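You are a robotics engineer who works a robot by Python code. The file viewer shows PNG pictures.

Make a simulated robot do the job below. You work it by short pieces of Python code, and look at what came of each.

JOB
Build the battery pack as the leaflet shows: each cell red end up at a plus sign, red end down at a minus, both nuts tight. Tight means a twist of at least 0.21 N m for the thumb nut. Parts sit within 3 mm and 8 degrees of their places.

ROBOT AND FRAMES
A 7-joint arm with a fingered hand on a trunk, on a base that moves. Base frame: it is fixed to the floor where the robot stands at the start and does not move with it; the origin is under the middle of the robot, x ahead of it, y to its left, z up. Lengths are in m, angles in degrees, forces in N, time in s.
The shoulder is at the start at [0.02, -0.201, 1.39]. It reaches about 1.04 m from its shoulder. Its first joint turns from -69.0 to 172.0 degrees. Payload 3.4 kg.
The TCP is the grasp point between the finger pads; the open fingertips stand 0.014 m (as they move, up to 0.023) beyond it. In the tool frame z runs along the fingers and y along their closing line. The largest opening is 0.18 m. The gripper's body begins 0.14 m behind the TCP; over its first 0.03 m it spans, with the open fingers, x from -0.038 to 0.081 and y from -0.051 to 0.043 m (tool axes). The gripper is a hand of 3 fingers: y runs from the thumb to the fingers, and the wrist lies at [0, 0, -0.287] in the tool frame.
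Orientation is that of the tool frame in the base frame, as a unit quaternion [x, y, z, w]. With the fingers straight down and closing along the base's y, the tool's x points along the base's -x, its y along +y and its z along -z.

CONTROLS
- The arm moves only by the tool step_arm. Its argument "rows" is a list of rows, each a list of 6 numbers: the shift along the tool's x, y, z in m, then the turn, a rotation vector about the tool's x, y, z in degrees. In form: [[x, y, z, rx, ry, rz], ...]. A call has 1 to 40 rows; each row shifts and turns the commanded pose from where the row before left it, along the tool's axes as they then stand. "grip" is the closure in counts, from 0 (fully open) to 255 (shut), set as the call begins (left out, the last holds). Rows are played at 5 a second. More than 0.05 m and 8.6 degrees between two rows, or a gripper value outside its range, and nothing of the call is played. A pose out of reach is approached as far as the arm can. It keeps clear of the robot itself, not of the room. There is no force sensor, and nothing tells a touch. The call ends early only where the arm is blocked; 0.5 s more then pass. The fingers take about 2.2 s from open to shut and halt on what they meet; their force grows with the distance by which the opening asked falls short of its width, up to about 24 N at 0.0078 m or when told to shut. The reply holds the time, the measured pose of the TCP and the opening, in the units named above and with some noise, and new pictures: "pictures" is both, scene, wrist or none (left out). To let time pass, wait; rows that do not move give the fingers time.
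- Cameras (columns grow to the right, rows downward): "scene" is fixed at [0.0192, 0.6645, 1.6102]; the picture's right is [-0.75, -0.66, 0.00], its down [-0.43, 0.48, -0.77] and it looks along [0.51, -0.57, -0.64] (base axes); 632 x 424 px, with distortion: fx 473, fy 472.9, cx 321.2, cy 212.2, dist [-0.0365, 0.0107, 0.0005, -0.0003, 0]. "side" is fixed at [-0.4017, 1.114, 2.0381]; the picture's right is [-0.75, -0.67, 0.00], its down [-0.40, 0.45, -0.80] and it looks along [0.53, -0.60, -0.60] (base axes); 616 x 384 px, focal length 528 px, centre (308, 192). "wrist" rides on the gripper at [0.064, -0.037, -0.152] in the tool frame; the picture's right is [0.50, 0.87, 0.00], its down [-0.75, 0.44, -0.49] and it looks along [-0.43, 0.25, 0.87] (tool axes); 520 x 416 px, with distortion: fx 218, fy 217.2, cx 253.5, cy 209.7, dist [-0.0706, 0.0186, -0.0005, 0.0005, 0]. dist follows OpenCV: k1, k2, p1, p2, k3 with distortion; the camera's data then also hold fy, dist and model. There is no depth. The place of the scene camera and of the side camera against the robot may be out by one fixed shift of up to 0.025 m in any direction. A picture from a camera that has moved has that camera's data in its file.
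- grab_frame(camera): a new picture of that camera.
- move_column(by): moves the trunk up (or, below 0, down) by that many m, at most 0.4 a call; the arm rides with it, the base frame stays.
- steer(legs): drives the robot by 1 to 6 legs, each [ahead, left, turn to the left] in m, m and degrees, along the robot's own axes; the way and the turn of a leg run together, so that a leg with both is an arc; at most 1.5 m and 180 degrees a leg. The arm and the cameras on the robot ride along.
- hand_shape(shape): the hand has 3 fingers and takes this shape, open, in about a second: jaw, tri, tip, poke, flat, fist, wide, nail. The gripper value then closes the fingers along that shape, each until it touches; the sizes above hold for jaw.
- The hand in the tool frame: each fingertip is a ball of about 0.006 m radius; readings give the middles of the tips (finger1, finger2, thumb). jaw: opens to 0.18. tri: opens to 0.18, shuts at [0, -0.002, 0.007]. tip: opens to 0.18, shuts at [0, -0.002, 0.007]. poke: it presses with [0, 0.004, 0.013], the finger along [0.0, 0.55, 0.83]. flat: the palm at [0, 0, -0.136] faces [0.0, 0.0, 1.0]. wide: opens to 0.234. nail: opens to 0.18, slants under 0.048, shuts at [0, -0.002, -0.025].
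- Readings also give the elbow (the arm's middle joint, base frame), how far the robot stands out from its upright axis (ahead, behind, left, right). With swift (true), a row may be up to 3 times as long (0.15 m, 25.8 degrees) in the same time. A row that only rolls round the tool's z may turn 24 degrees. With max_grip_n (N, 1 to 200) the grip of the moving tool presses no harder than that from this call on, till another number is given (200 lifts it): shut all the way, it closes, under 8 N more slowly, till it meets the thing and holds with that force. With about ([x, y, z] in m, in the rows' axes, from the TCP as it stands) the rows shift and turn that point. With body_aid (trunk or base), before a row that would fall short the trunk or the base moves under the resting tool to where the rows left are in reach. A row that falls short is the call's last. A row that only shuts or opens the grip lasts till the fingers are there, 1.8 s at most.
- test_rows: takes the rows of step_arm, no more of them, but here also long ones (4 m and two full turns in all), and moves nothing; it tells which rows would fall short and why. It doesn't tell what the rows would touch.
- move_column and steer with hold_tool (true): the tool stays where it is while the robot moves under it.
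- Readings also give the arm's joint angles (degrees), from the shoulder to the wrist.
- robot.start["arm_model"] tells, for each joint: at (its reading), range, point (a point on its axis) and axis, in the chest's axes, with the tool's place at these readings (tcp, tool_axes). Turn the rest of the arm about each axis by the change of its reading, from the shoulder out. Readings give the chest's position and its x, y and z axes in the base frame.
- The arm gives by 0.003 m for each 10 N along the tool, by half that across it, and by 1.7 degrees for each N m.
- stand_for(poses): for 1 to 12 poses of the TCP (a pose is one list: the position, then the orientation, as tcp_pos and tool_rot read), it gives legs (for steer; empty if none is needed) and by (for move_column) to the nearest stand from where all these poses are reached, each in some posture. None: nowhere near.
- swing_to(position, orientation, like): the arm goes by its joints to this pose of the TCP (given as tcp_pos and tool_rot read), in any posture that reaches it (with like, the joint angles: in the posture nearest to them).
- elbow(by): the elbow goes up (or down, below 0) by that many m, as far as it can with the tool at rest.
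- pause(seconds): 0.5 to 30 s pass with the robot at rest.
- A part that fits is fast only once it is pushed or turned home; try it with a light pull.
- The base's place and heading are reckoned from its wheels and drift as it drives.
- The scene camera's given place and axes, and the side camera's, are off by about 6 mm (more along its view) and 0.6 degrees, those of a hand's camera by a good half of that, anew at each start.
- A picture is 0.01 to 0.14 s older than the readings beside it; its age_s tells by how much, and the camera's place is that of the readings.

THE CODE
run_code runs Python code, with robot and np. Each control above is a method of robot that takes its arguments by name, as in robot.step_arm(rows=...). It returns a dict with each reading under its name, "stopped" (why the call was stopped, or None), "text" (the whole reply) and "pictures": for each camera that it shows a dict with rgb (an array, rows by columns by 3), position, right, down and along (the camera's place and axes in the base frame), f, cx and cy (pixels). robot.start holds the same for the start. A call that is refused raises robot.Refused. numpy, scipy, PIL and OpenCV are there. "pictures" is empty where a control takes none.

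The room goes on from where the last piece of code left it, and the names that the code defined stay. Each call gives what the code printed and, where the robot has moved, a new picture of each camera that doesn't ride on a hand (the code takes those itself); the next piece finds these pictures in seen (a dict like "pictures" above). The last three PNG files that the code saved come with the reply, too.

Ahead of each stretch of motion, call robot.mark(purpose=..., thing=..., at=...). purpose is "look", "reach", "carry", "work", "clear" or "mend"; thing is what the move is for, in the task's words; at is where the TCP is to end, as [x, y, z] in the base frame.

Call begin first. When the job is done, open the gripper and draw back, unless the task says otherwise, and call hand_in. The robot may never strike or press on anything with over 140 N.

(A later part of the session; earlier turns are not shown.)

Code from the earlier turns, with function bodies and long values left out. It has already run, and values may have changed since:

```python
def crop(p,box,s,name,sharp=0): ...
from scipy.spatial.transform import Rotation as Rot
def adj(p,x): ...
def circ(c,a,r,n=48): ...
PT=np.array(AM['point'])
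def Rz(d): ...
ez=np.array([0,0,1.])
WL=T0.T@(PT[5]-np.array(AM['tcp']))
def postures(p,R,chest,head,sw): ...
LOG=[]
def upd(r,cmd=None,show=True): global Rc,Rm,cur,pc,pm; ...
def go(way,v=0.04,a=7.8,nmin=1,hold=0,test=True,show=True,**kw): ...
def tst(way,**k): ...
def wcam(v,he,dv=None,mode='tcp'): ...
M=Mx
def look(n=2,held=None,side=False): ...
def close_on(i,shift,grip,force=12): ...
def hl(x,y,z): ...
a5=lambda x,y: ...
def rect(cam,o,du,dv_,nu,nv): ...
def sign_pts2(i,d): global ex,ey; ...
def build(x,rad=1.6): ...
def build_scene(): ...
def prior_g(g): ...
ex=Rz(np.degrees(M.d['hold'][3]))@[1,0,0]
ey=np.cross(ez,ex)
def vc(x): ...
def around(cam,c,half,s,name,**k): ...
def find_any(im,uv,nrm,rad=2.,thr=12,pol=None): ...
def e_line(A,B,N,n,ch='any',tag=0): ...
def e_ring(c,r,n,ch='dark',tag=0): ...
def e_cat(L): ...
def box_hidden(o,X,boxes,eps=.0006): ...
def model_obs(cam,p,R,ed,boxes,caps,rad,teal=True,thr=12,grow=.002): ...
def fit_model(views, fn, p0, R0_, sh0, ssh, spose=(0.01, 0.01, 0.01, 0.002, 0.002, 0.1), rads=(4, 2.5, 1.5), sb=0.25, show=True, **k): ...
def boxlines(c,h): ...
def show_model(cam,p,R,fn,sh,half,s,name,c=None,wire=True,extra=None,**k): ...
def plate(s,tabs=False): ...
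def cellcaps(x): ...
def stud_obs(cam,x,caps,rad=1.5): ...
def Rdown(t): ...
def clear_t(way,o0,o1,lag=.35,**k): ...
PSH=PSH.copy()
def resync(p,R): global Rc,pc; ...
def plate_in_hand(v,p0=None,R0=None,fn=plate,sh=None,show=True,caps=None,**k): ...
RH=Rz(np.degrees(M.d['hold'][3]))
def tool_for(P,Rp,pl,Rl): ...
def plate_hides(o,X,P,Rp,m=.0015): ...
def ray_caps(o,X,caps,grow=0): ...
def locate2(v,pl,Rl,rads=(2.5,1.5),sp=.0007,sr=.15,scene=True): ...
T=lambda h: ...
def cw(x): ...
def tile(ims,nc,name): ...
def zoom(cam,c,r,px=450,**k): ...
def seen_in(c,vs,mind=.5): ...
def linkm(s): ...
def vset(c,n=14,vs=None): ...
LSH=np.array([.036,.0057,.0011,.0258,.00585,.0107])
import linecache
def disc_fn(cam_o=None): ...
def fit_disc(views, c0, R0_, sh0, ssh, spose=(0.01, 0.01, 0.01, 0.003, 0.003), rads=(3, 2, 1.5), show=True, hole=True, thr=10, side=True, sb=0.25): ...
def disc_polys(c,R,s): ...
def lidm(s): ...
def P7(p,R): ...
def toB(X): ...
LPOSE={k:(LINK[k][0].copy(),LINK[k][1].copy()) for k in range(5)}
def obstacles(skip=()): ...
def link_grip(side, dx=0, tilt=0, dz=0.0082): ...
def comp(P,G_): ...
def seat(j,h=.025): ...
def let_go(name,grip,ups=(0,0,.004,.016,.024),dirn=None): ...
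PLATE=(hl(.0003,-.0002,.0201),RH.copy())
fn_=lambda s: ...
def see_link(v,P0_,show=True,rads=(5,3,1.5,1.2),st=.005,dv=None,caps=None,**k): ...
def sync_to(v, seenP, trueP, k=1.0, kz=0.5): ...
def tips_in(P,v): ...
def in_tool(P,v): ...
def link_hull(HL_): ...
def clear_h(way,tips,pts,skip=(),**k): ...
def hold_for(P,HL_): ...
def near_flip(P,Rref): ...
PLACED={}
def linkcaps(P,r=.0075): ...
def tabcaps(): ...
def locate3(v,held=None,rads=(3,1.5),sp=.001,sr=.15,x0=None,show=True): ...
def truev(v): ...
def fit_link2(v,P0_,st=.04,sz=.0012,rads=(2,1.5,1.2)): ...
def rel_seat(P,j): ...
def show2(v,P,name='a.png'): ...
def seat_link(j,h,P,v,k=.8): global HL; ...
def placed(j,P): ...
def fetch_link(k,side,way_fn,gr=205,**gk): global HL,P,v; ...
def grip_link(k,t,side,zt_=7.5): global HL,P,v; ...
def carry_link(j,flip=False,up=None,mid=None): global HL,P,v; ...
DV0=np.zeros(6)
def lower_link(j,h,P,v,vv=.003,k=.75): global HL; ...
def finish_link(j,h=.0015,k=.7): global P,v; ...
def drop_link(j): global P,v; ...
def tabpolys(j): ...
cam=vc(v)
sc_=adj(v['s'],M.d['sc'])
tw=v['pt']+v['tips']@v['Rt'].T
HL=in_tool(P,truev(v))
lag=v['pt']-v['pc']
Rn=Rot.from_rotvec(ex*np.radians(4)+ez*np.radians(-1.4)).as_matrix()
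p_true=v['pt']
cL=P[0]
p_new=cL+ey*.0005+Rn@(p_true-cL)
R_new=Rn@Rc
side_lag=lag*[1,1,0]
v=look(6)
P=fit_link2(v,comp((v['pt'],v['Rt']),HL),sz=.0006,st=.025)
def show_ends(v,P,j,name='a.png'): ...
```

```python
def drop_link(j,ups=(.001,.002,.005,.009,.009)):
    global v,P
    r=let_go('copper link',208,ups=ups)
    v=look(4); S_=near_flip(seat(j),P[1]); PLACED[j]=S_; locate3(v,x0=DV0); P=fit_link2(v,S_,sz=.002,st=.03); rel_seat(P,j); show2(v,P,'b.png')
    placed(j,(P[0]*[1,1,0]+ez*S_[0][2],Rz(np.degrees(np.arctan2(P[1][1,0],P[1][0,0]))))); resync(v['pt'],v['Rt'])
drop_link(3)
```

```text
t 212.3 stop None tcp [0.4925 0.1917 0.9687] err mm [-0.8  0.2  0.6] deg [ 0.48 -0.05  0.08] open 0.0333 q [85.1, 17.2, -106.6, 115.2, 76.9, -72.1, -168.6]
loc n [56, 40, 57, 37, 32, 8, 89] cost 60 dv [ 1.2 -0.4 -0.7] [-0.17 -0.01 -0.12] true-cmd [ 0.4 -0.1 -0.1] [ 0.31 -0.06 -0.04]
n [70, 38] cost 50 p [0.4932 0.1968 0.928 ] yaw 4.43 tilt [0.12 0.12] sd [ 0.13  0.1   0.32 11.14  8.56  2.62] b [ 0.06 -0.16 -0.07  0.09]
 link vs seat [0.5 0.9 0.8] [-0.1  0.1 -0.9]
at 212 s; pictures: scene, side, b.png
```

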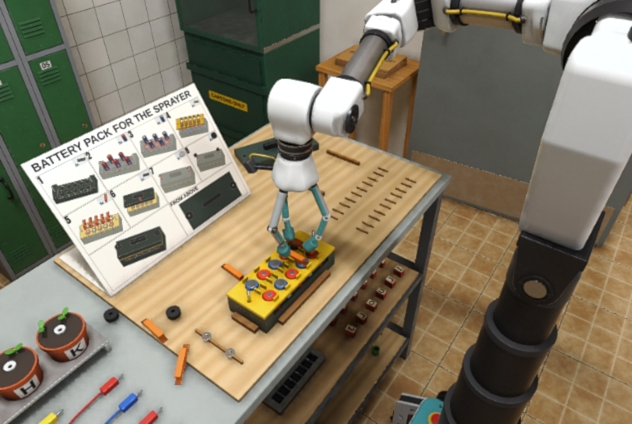

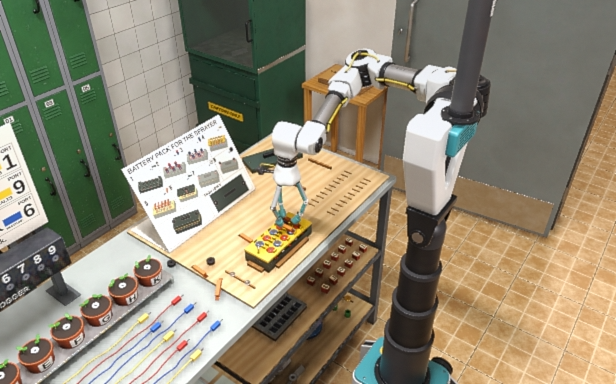

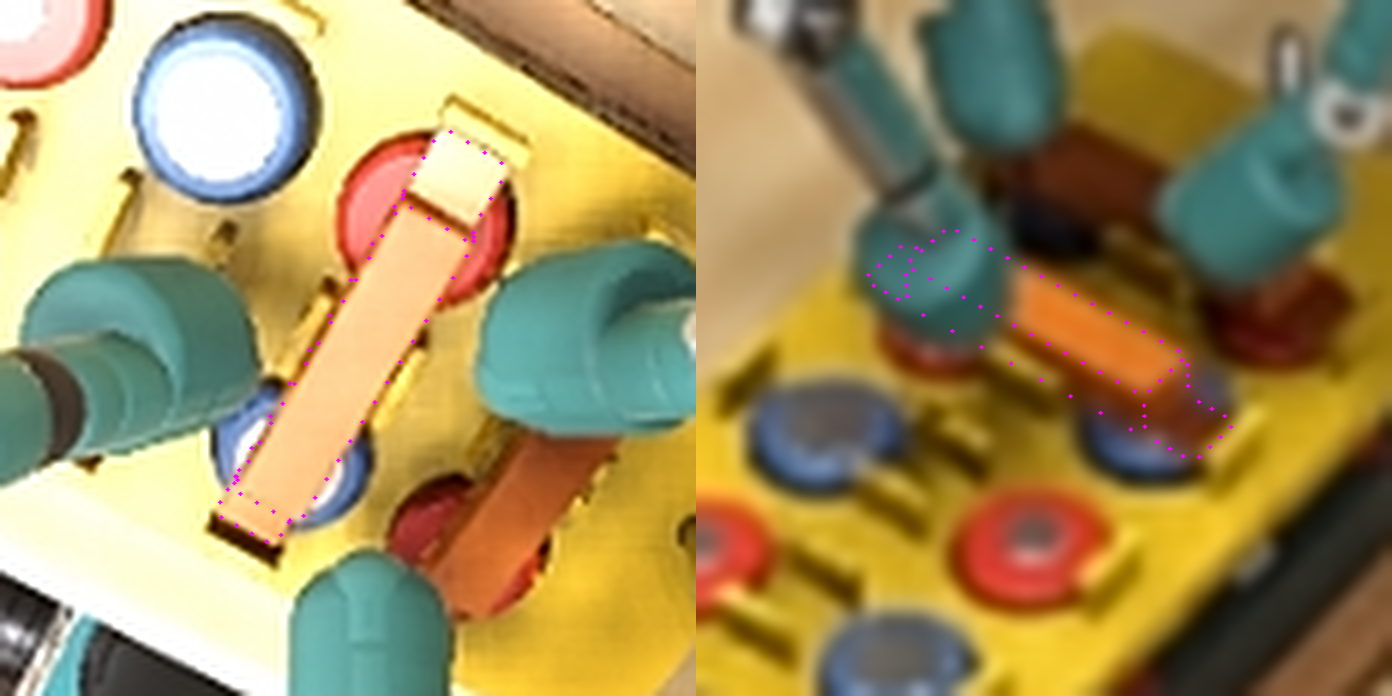

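```python
for side in (1,-1):
    g_=comp(LPOSE[2],link_grip(side,dz=.0088))
    mids=[(pc+ez*.015+(g_[0]-pc)*[.1,.1,0],Rc)]+([((pc+g_[0])/2*[1,1,0]+ez*.985,Rz(-90)@Rc)] if side<0 else [])+[(g_[0]+ez*.075-(g_[0]-pc)*[.1,.1,0],g_[1])]
    way=mids+[(g_[0]+ez*.025,g_[1],.025)]
    t=tst(way+[g_]); print(t['text'][:400]); print(clear_t(way+[g_],.033,.033))
    ch_=np.array(cur['chest position'])
    for sw in (60,75,90): print(side,sw,[np.round(q) for q in postures(*g_,ch_,6.,sw)][-1:])
```

```text
7 would fall short: row 3, 4, 5 (row 3: joint 7 at its end (1 is at the shoulder); short by 0.041 m and 2.0 degrees; another posture of the arm reaches the last pose; with body_aid the robot looks for a place from which the rows are in reach)
would fall short: row 3, 4, 5 (row 3: joint 7 at its end (1 is at the shoulder); short by 0.041 m and 2.0 degrees; another posture of the arm reaches the last pose; with body_aid the robot looks for a place from which the rows are in reach)
fingertips at the last pose, as now bent (base frame): [[0.613, 0.259, 0.881], [0.574, 0.26, 0.881], [0.594, 0.294, 0.881]]
[('board', (2.6, 20)), ('link2', (3.2, 20)), ('holder', (5.3, 20)), ('tabs', (10.5, 20))]
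1 60 [array([ 59.,  -3., -77.,  53.,  57., -82., 150.])]
1 75 [array([ 66.,  -2., -89.,  53.,  70., -77., 153.])]
1 90 [array([  74.,   -3., -102.,   53.,   84.,  -71.,  154.])]
27 every row is in reach
every row is in reach
fingertips at the last pose, as now bent (base frame): [[0.576, 0.291, 0.881], [0.615, 0.29, 0.881], [0.595, 0.256, 0.881]]
[('board', (2.6, 80)), ('link2', (3.2, 80)), ('holder', (10.9, 80)), ('table', (14.6, 80))]
-1 60 [array([ 59.,  -4., -77.,  51.,  57., -82., -30.])]
-1 75 [array([ 66.,  -3., -89.,  51.,  70., -77., -28.])]
-1 90 [array([  74.,   -4., -102.,   51.,   84.,  -71.,  -27.])]
at 212 s; pictures: scene, side
```

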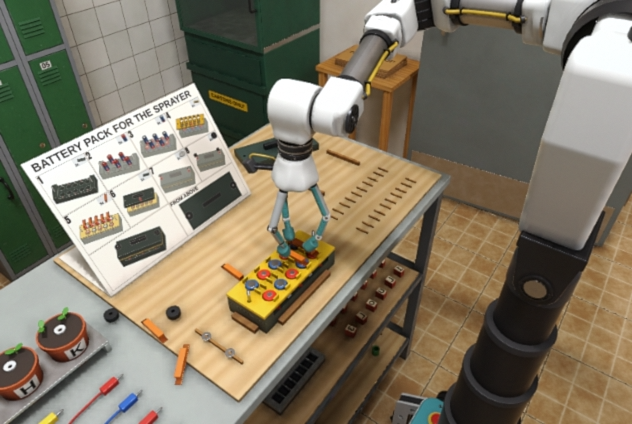

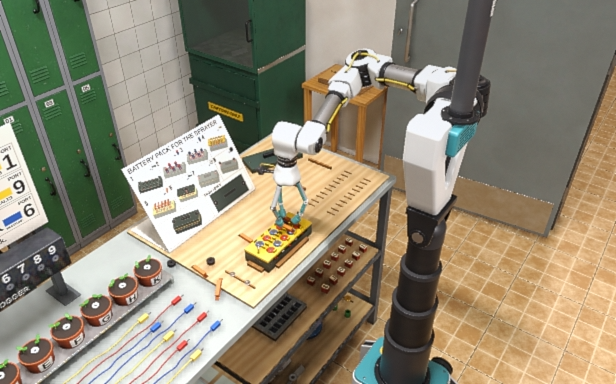

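```python
def fetch_link(k,side,way_fn,gr=205,stl=.005,**gk):
    global v,P,HL
    g_=comp(LPOSE[k],link_grip(side,**gk)); up=LPOSE[k][1][:,2]
    way=way_fn(g_)+[(g_[0]+up*.025,g_[1],.02)]
    c=clear_t(way,cur['opening'],.18*(1-gr/255)); print(c); assert c[0][1][0]>3
    robot.mark(purpose='reach',thing='copper link',at=[float(x) for x in g_[0]])
    go(way,grip=gr,hold=1)
    v=look(3); p_,R_,cam=see_link(v,LPOSE[k],st=stl,dv=DV0); ez_=(pm+DV0[:3]-pc)[2]
    vv=dict(v,p=v['p']+DV0[:3],R=Rot.from_rotvec(DV0[3:]).as_matrix()@v['R'])
    sync_to(vv,(p_,R_),LPOSE[k]); assert np.linalg.norm(p_-LPOSE[k][0])<.006
    resync(pc-ez*.35*np.clip(ez_,0,.004),Rc)
    go([(g_[0]+up*.010,g_[1]),g_],v=.009)
    v=look(3); p_,R_,cam=see_link(v,LPOSE[k],st=stl,dv=DV0); P=(p_,R_); vv=dict(v,p=v['p']+DV0[:3],R=Rot.from_rotvec(DV0[3:]).as_matrix()@v['R']); t=tips_in(P,vv); print(t,'tcp-link',((vv['p']-LPOSE[k][0])@up)*1e3)
    show_model(cam,p_,R_,linkm,LSH,70,6,'c.png')
    return t
t=fetch_link(2,-1,lambda g_:[(pc+ez*.012+(g_[0]-pc)*[.08,.08,0],Rz(-15)@Rc),((pc+g_[0])/2*[1,1,0]+ez*.985,Rz(-90)@Rc),(g_[0]+ez*.06-(g_[0]-pc)*[.04,.04,0],Rz(12)@g_[1])],dz=.0086)
```

```text
[('holder', (17.0, 71)), ('link13', (18.4, -1)), ('link2', (18.7, 71)), ('link14', (19.0, -1))]
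t 217.6 stop None tcp [0.5962 0.279  0.9127] err mm [ 1.8 -1.1 -0.3] deg [ 0.23  0.11 -0.01] open 0.0355 q [70.6, -0.8, -94.1, 76.7, 71.7, -81.9, -4.5]
n [66] cost 31 p [0.5945 0.2758 0.8721] yaw -0.21 tilt [-0.14  0.04] sd [0.23 0.14 0.68 4.74 4.61 3.06] b [ 0.21 -0.22  0.    0.  ]
t 218.7 stop None tcp [0.5929 0.2795 0.8868] err mm [-1.5 -0.6 -1.2] deg [-0.11 -0.11 -0.13] open 0.0355 q [69.5, -1.8, -96.6, 74.7, 71.0, -79.4, -4.5]
n [56] cost 20 p [0.5946 0.2755 0.8715] yaw -0.66 tilt [-0.14  0.12] sd [0.25 0.14 0.6  4.79 4.55 3.19] b [0.3 0.2 0.  0. ]
[[-22.4  15.9   9.1]
 [ 20.   16.3   8.5]
 [ -1.9 -19.9   8. ]] tcp-link 14.390821378658547
at 219 s; pictures: scene, side, c.png
```

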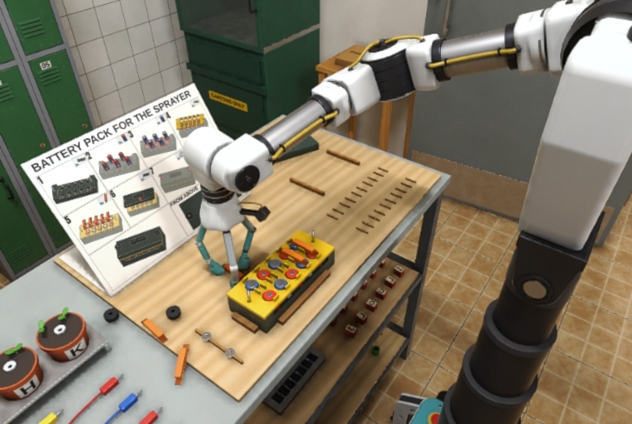

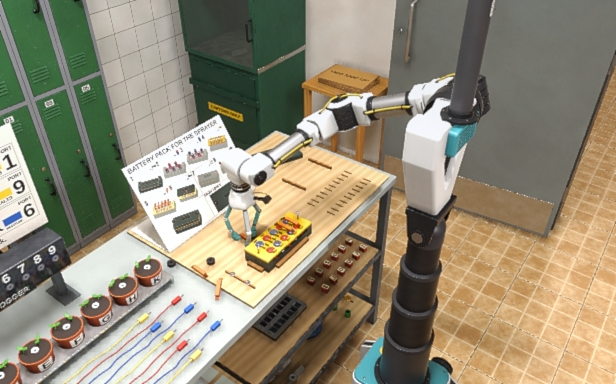

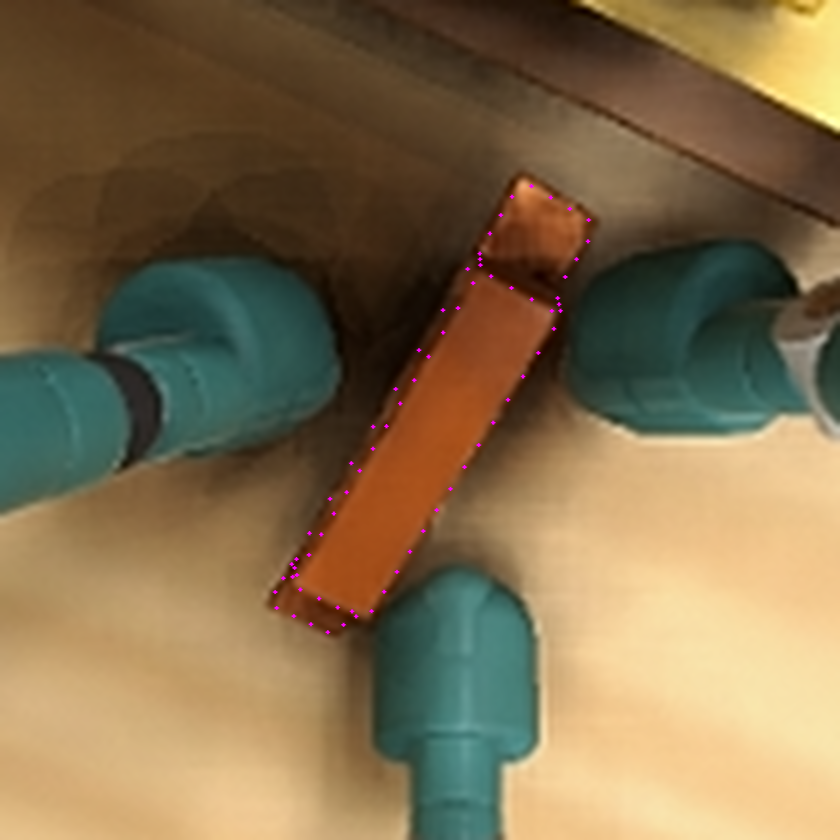

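```python
def grip_link(k,t,side,dz=0.):
    global v,P,HL
    yy=(t[2,1]+2*t[:2,1].mean())/3*1e-3
    sh=P[1]@np.array([0,np.clip(-.004*side-yy,-.002,.002)*.7,dz])
    close_on(None,sh,238,12)
    v=look(3); Pn=see_link(v,P,st=.02,rads=(3,2,1.5),dv=DV0)[:2]; vv=dict(v,p=v['p']+DV0[:3],R=Rot.from_rotvec(DV0[3:]).as_matrix()@v['R'])
    H_=in_tool(Pn,vv); print('in tool',np.round(H_[0]*1e3,1),np.round(np.degrees(Rot.from_matrix(H_[1]@link_grip(side)[1]).as_rotvec()),1))
    HL=(np.array([H_[0][0]*.6,-.0033,.0140]),link_grip(side,tilt=3)[1].T); assert .011<cur['opening']<.02
    del LPOSE[k]
grip_link(2,t,-1,.0003)
carry_link(2)
```

```text
t 220.1 stop None tcp [0.5933 0.2794 0.8871] err mm [-1.1 -0.6 -1.2] deg [-0.11 -0.11 -0.13] open 0.0166 q [69.5, -1.7, -96.5, 74.7, 71.0, -79.4, -4.5]
tips [[0.0044, 0.0054, 0.0053], [-0.0048, 0.005, 0.0056], [0.0007, -0.0144, 0.0059]]
n [36] cost 20 p [0.5941 0.2751 0.8732] yaw -1.41 tilt [-0.14  0.4 ] sd [ 0.43  0.23  1.13 12.78 11.12  3.63] b [ 0.09 -0.03  0.    0.  ]
in tool [-0.8 -4.2 13.9] [ 0.3 -0.   1.3]
([('board', np.float64(4.7), 0), ('tabs', np.float64(8.0), 26), ('link13', np.float64(11.9), 26)], [('board', 2.5, 0), ('tabs', 6.3, 26), ('cells', 11.6, 26)])
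t 222.6 stop None tcp [0.4873 0.2346 0.9518] err mm [-1.4  0.9 -0.2] deg [-0.1   0.02 -0.17] open 0.0149 q [72.7, 7.0, -96.0, 104.5, 71.7, -89.9, 9.9]
[[0.0044, 0.0054, 0.0053], [-0.0036, 0.0063, 0.0054], [0.0007, -0.0144, 0.0059]]
loc n [52, 20, 13, 103] cost 35 dv [-0.5 -0.2  1.6] [-0.05  0.08 -0.05] true-cmd [-1.9  0.7  1.4] [-0.14  0.1  -0.22]
n [40, 21] cost 43 p [0.4878 0.2294 0.9388] yaw 4.87 tilt [-0.69  3.06] sd [ 0.16  0.13  0.35 13.63  6.98  3.27] b [0.01 0.04 0.36 0.  ]
[[ -4.9   9.6   9.6]
 [  3.1  10.5   9.4]
 [ -1.1 -10.2   9. ]]
 link vs seat [-1.8 -0.1 11.6] [-3.1 -0.4 -0.5]
at 223 s; pictures: scene, side, a.png
```

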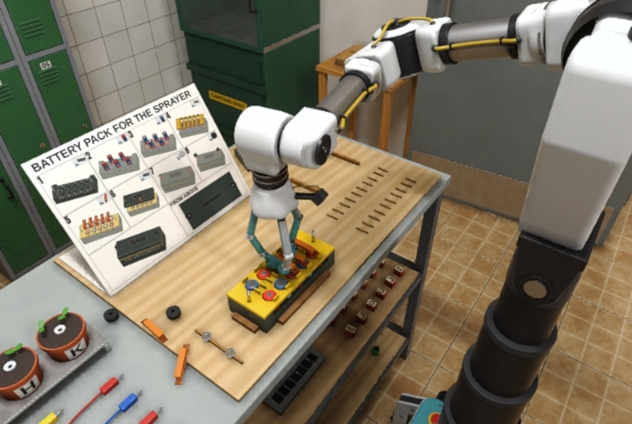

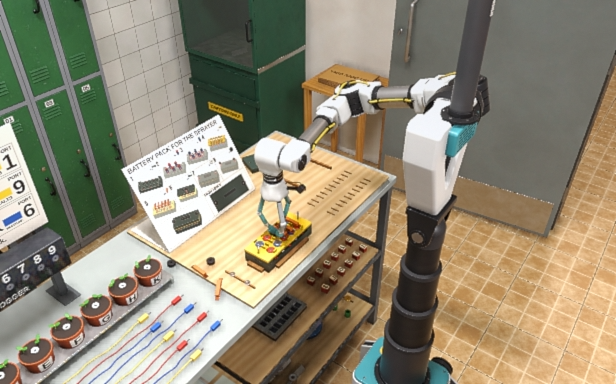

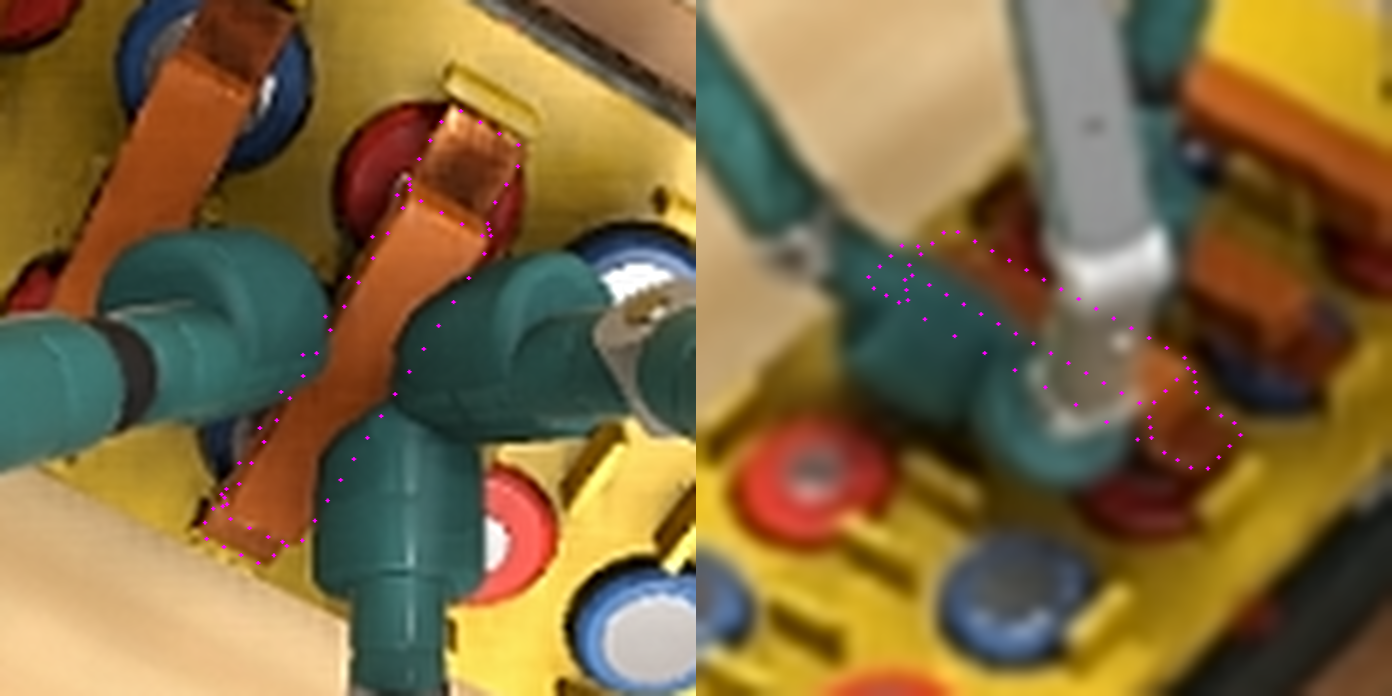

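```python
P,v=lower_link(2,.0064,P,v)
show_ends(v,P,2,'b.png')
```

```text
t 223.4 stop None tcp [0.4883 0.2347 0.9467] err mm [ 0.2  0.1 -1.5] deg [ 0.06 -0.17  0.13] open 0.0149 q [72.4, 7.1, -96.4, 104.0, 71.3, -89.4, 9.0]
loc n [52, 23, 13, 102] cost 28 dv [-0.3 -0.7  1. ] [-0.03  0.09 -0.05] true-cmd [-0.2 -0.6 -0.5] [ 0.03 -0.08  0.08]
n [41, 18] cost 35 p [0.4895 0.2292 0.9332] yaw 5.31 tilt [-2.13  2.65] sd [ 0.14  0.11  0.31 12.08  6.8   2.91] b [-0.02 -0.06  0.12  0.  ]
[[ -5.2   9.5   9.6]
 [  2.7  10.5   9.2]
 [ -1.4 -10.3   8.9]]
 link vs seat [-0.1 -0.5  6. ] [-2.8 -1.9 -0.1]
at 223 s; pictures: scene, side, a.png, b.png
```

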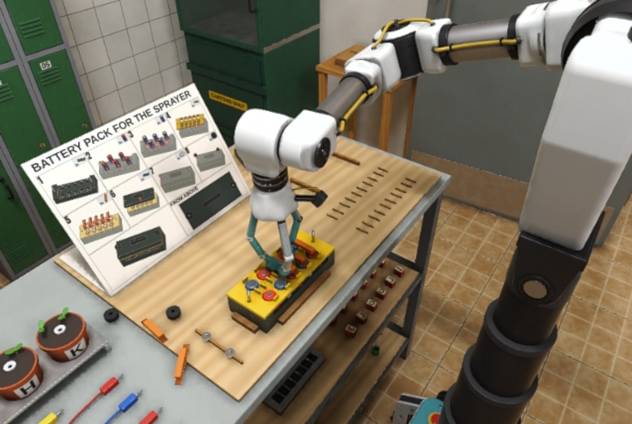

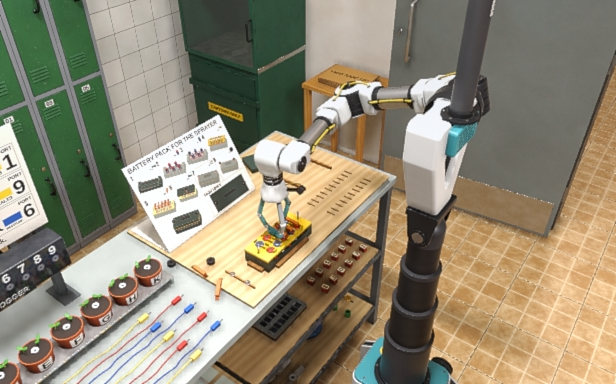

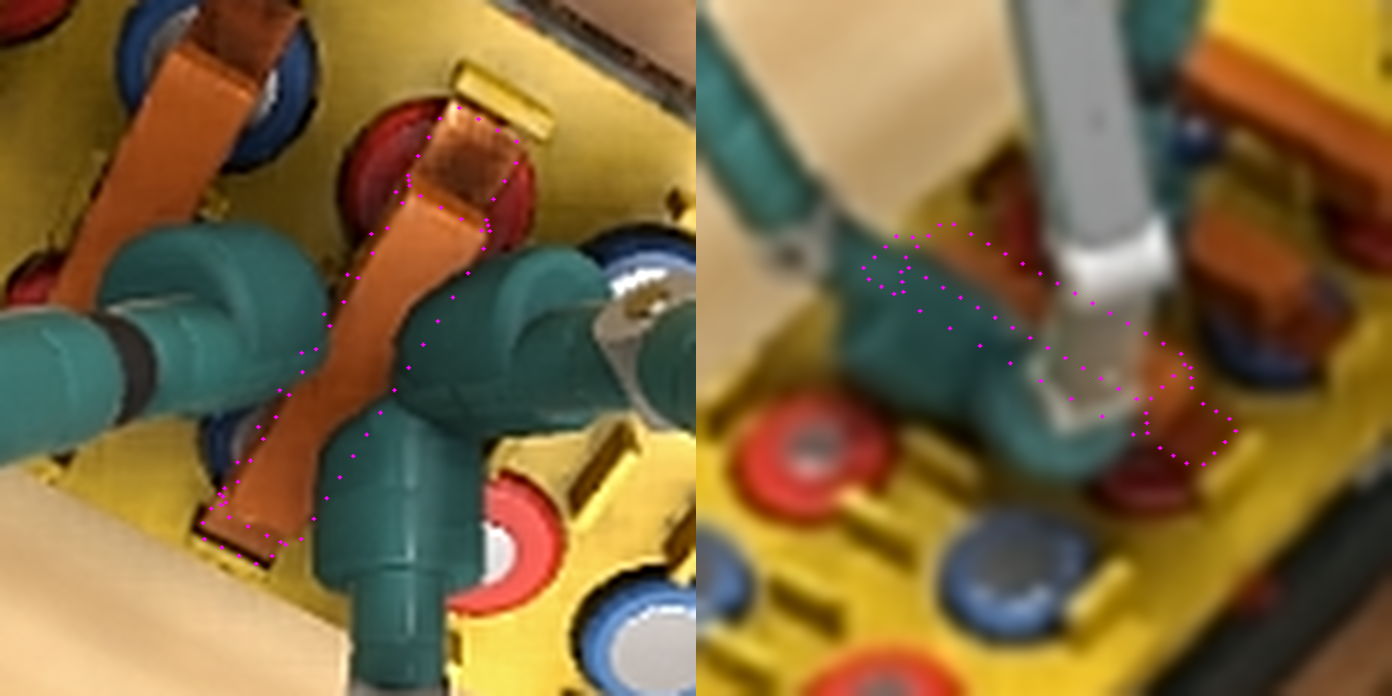

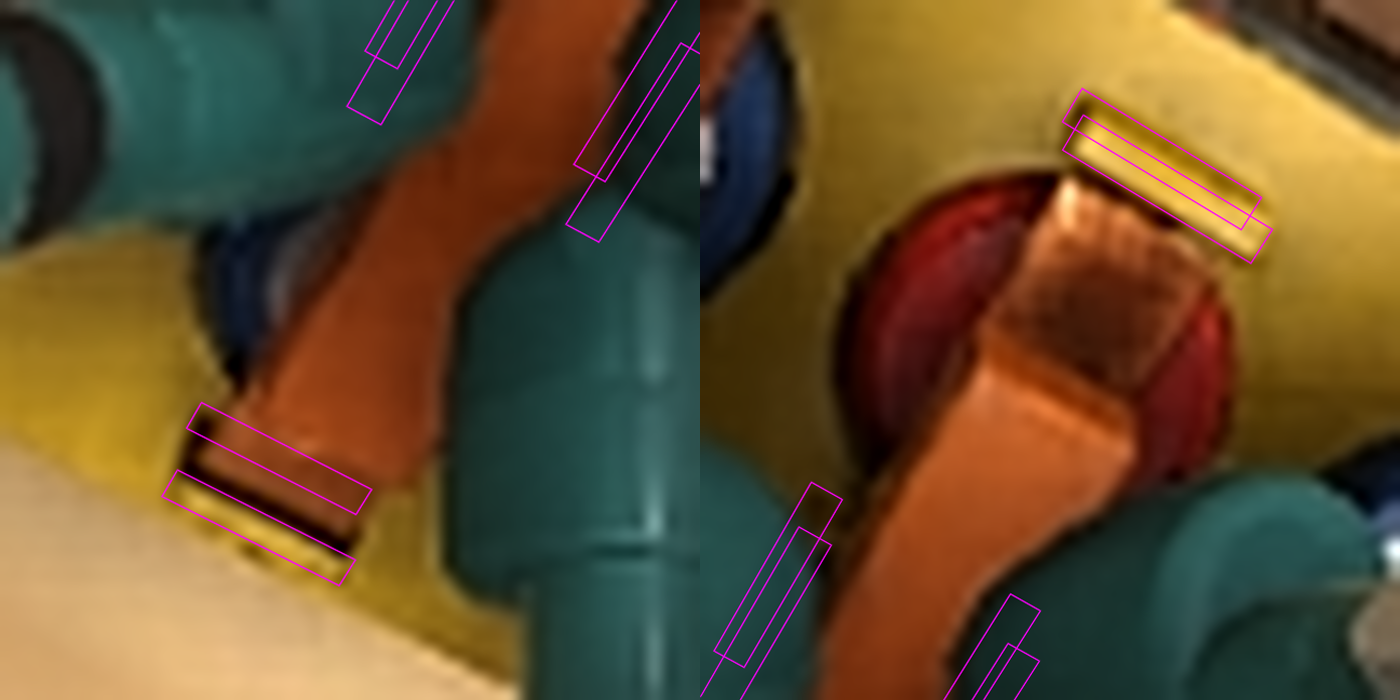

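```python
finish_link(2,h=.0022,k=.6)
```

```text
t 224.1 stop None tcp [0.4884 0.2363 0.9449] err mm [0.4 2.  1. ] deg [ 0.03 -0.09  0.05] open 0.0149 q [72.2, 6.9, -96.5, 103.8, 71.1, -89.3, 9.0]
loc n [52, 22, 13, 105] cost 29 dv [-0.6 -1.5  1.3] [-0.04  0.05 -0.03] true-cmd [-0.2  0.5  2.4] [-0.01 -0.04  0.02]
n [40, 16] cost 30 p [0.4894 0.2299 0.9324] yaw 4.99 tilt [-3.13  2.59] sd [ 0.15  0.11  0.34 12.05  7.17  2.85] b [ 0.07 -0.    0.05  0.  ]
[[ -5.3   9.6   9. ]
 [  3.5   9.    9.3]
 [ -1.3 -10.1   8.3]]
 link vs seat [-0.1  0.1  5.3] [-2.9 -2.9 -0.4]
NOT released
at 224 s; pictures: scene, side, a.png
```

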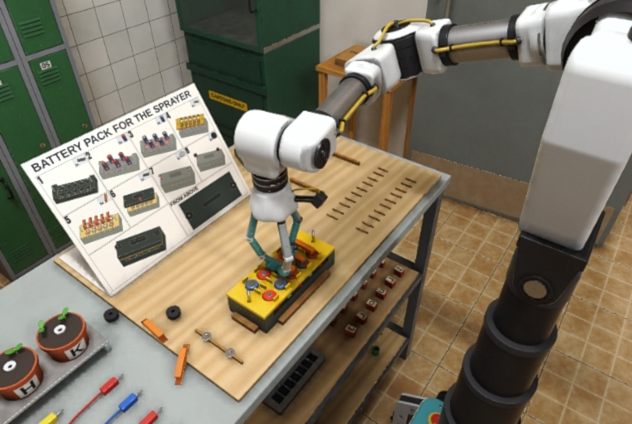

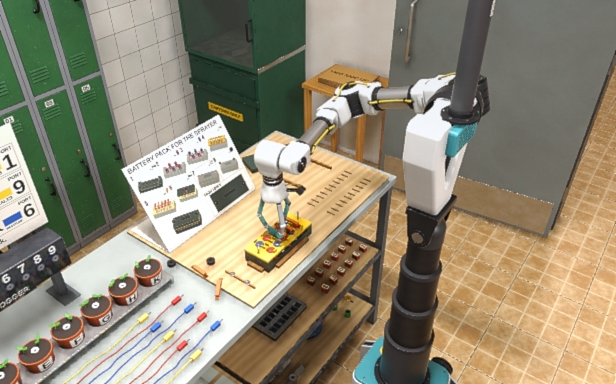

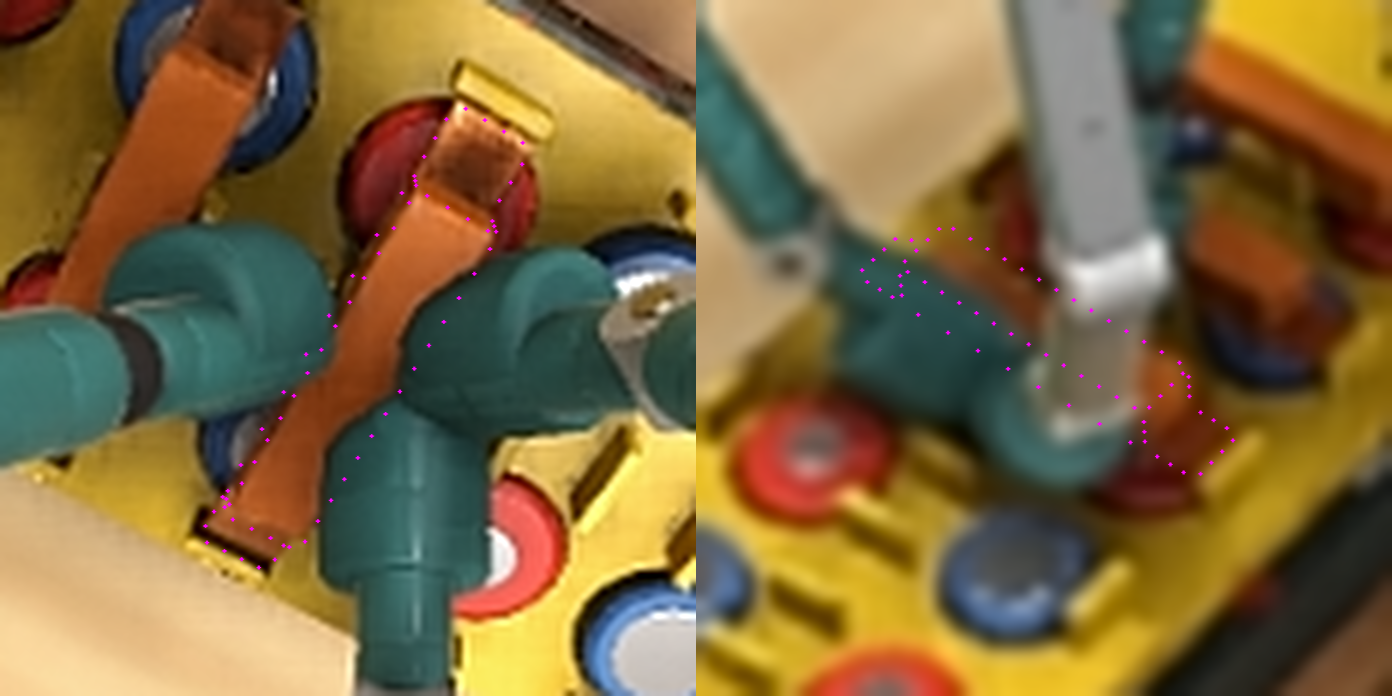

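```python
drop_link(2,ups=(.0007,.002,.005,.009,.009))
```

```text
t 226.5 stop None tcp [0.4882 0.2349 0.9682] err mm [ 0.2  0.6 -1.4] deg [ 0.03 -0.09  0.05] open 0.0343 q [73.8, 7.2, -94.7, 105.3, 73.1, -91.1, 9.5]
loc n [52, 21, 8, 23, 13, 96] cost 27 dv [-0.3 -0.2  1.1] [ 0.02  0.02 -0.01] true-cmd [-0.1  0.5 -0.3] [ 0.05 -0.07  0.04]
n [66, 22] cost 49 p [0.4894 0.2292 0.9277] yaw 5.17 tilt [-0.2   0.32] sd [ 0.16  0.12  0.37 11.98  8.74  2.88] b [ 0.04 -0.15 -0.15  0.  ]
 link vs seat [-0.2 -0.5  0.5] [-0.3 -0.2 -0.2]
at 226 s; pictures: scene, side, b.png
```

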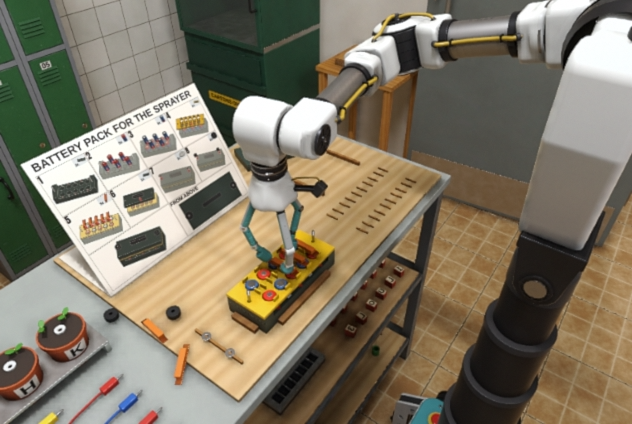

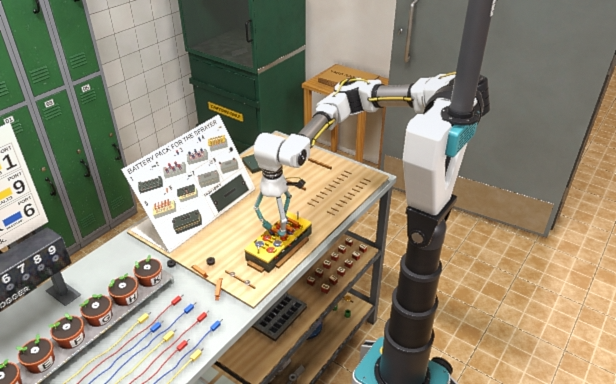

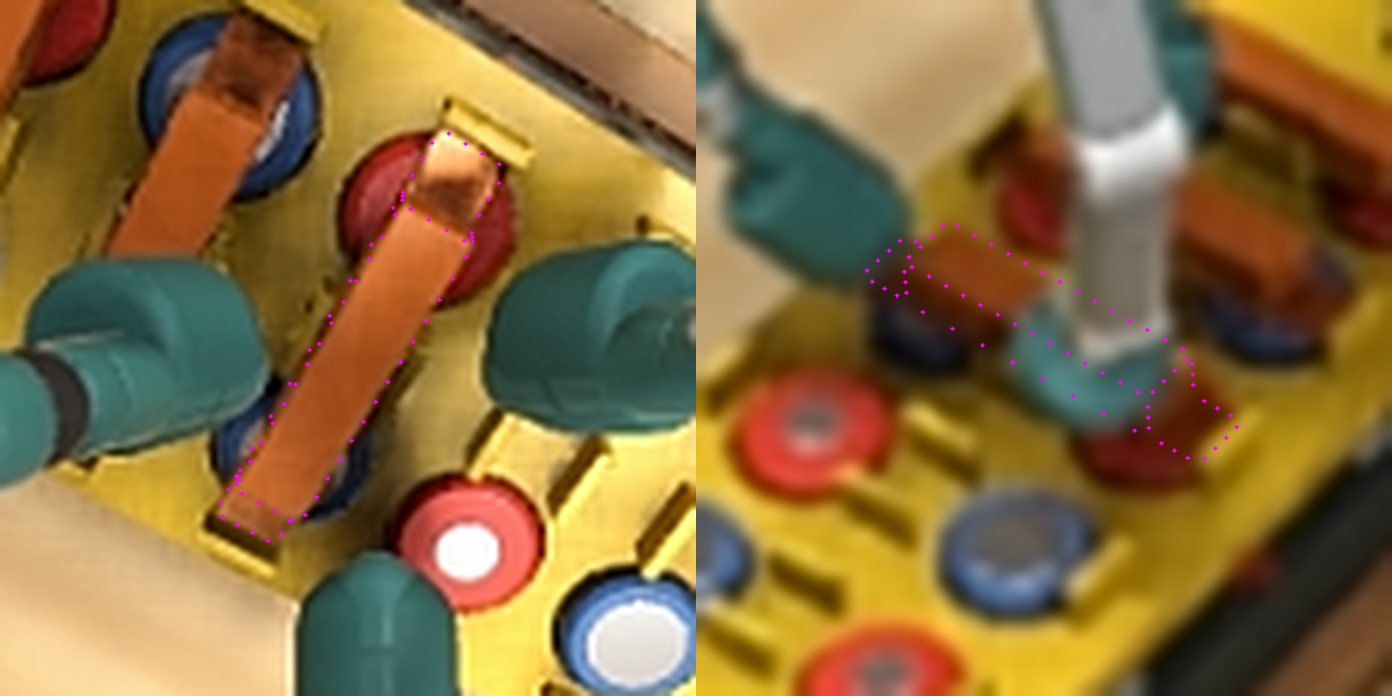

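```python
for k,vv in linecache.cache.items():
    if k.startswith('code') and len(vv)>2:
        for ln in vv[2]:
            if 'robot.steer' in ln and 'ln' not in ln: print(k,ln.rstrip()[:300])
print(LOG[0]['robot x, y, heading'],robot.start['robot x, y, heading'])
print(PT[1],WL)
tg={'lid':(np.array([.863,-.12,.908]),Rdown(Rz(-18.6)@[1,0,0])),'lid2':(np.array([.863,-.12,.908]),Rdown(Rz(-18.6)@[-1,0,0])),'L3':comp(LPOSE[3],link_grip(-1)),'L4-':comp(LPOSE[4],link_grip(-1)),'L4+':comp(LPOSE[4],link_grip(1)),
    'N2':(np.array([.6925,.506,.877]),Rdown(-ex)),'S+':(hl(0,.1,.06),Rdown(ex)),'S-':(hl(0,-.1,.06),Rdown(ex)),'W':(np.array([.447,.412,.887]),Rdown(-ey)),'c0':comp(seat(0),link_grip(-1))}
for (bx1,by1,hd1,cz1) in ((.0615,.18,36,1.39),(.0615,.18,36,1.29),(.0595,.2,40,1.39)):
    ch_=np.array([bx1,by1,cz1]); sh_=ch_+Rz(hd1)@PT[1]; print('stand',bx1,by1,hd1,cz1,np.round(sh_,3))
    for k,(p,R) in tg.items():
        q_=postures(p,R,ch_,hd1,75); print('  ',k,round(np.linalg.norm(p+R@WL-sh_),3),np.round(q_[-1]) if q_ else None)
```

```text
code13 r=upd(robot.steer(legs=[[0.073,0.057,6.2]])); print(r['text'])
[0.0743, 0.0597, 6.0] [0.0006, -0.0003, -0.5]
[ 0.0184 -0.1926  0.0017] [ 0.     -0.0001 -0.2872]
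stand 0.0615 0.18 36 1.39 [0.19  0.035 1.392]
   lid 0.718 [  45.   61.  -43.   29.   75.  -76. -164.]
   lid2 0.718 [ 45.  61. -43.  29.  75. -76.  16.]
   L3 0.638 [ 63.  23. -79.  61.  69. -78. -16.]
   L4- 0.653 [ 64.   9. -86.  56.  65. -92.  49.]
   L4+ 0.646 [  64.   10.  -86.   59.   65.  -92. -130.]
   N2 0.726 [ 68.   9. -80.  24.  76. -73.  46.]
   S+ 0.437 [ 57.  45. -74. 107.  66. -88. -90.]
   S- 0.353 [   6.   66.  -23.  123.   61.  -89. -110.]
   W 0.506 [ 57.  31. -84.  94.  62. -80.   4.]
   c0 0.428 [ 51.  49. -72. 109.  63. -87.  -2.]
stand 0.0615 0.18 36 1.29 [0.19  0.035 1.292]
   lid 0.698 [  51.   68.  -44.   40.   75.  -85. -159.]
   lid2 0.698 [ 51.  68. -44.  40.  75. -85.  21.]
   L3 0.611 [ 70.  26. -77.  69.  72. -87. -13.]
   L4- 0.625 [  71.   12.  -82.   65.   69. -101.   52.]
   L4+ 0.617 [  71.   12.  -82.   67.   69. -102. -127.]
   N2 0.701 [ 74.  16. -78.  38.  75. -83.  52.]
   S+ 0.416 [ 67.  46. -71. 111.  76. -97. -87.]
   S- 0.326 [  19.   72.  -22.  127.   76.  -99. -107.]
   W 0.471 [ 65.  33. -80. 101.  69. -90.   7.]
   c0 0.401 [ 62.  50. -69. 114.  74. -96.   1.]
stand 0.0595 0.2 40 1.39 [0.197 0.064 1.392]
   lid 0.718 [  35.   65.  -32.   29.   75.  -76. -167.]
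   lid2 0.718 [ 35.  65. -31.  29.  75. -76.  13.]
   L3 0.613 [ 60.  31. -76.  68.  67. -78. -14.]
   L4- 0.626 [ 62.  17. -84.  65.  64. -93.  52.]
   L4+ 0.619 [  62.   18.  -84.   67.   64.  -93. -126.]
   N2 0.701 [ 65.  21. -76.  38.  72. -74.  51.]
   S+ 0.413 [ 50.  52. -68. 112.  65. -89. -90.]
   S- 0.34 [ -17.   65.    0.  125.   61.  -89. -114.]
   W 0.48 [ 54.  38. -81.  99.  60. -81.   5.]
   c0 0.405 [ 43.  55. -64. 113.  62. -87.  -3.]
at 226 s; pictures: none, as the robot has not moved
```

```python
g_=comp(LPOSE[3],link_grip(-1))
robot.mark(purpose='reach',thing='copper link',at=[float(x) for x in g_[0]])
vB=v; p_before=(v['pt'].copy(),v['Rt'].copy())
r=upd(robot.steer(legs=[[0.036,0.125,32]],hold_tool=True)); print(r['text'])
v=look(4,side=True)
ed,bx=plate(PSH)
show_model(wcam(v,M.d['he'],np.zeros(6)),*PLATE,plate,PSH,200,3,'a.png')
```

```text
t 231.4 stop None tcp [0.4881 0.2295 0.9678] err mm [0. 0. 0.] deg [0. 0. 0.] open 0.0343 q [70.2, 63.4, -94.8, 139.2, 68.2, -85.3, 20.0]
time: 231.4
tcp_pos: [0.4881, 0.2295, 0.9678]
tool_rot: [-0.043, 0.999, -0.027, -0.002]
opening: 0.0343
shape: jaw
fingertips: [[0.0207, 0.012, 0.0066], [-0.0202, 0.0118, 0.0068], [-0.0001, -0.0217, 0.0073]]
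joint angles: [70.2, 63.4, -94.8, 139.2, 68.2, -85.3, 20.0]
elbow: [0.5454, -0.1103, 1.32]
trunk travel left (down, up): [-0.495, 0.047]
robot x, y, heading: [0.0544, 0.1841, 37.2]
stands out: [0.444, 0.276, 0.269, 0.605]
chest position: [0.0636, 0.1815, 1.3892]
chest axes: [[0.7952, 0.6064, -0.0033], [-0.6064, 0.7952, 0.0048], [0.0055, -0.0019, 1.0]]
at 231 s; pictures: scene, side, a.png
```

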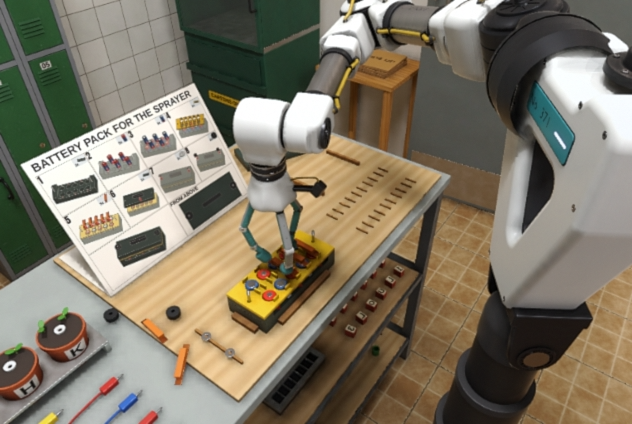

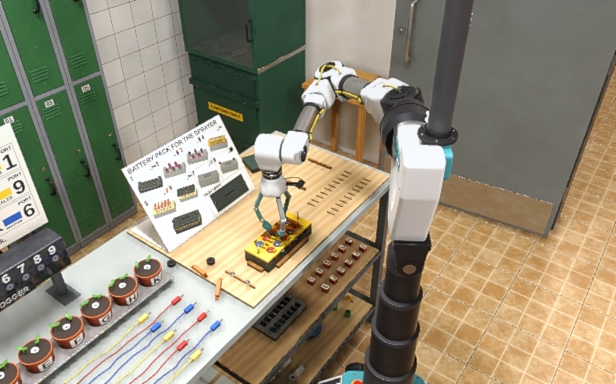

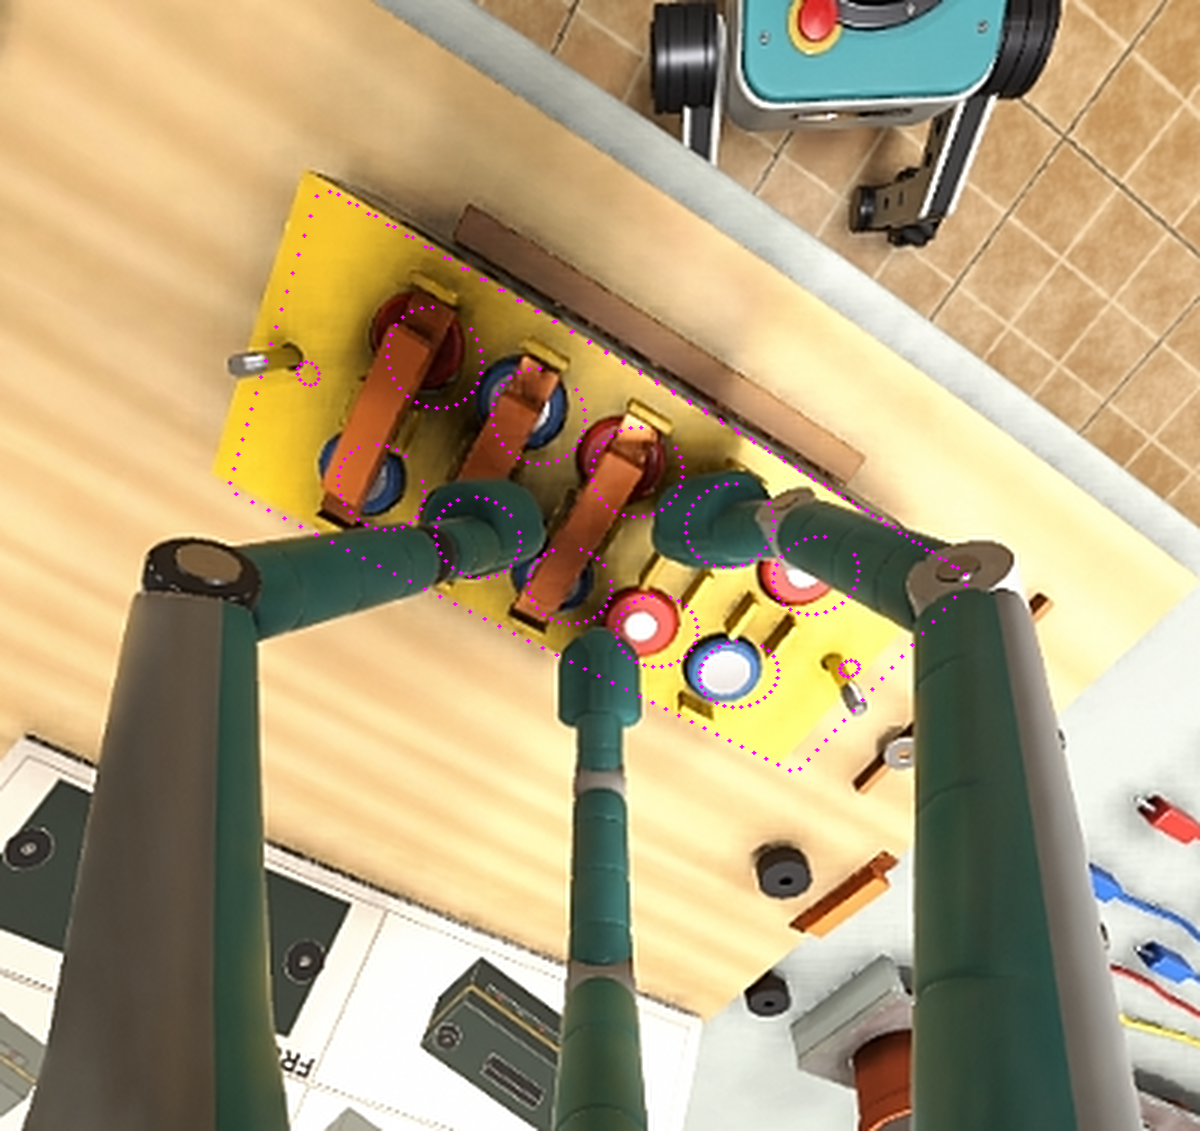

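```python
print(v['s']['position'],vB['s']['position'],v['s']['along'],vB['s']['along'])
x0=np.r_[p_before[0]-v['p'],Rot.from_matrix(p_before[1]@v['R'].T).as_rotvec()]; print(np.round(x0[:3]*1e3,1),np.degrees(x0[3:]))
x=locate3(v,x0=x0*[1,1,1,0,0,1],rads=(4,3,2,1.5),sp=.003,sr=.6)
x=locate3(v,x0=x*[1,1,0,0,0,1]+[0,0,.0005,0,0,0],rads=(2,1.5),sp=.001,sr=.15)
show_model(vc(v),*PLATE,plate,PSH,130,4,'a.png')
crop(v['d']['rgbf'],(290,290,450,384),8,'b.png',.3)
crop(v['w']['rgbf'],(240,0,440,110),6,'c.png',.3)
```

```text
[0.0192 0.6643 1.6102] [0.0192 0.6644 1.6102] [ 0.5062 -0.5745 -0.6432] [ 0.5062 -0.5745 -0.6432]
[-0.2  5.2  1.5] [ 0.0293 -0.1931  0.6928]
loc n [52, 18, 7, 24, 12, 92] cost 26 dv [-0.7  6.4  1.6] [ 0.06 -0.13  0.83] true-cmd [-0.7  6.4  1.6] [ 0.06 -0.13  0.83]
loc n [52, 18, 7, 24, 12, 92] cost 27 dv [-0.6  6.5  1.5] [ 0.02 -0.03  0.83] true-cmd [-0.6  6.5  1.5] [ 0.02 -0.03  0.83]
at 231 s; pictures: a.png, b.png, c.png
```

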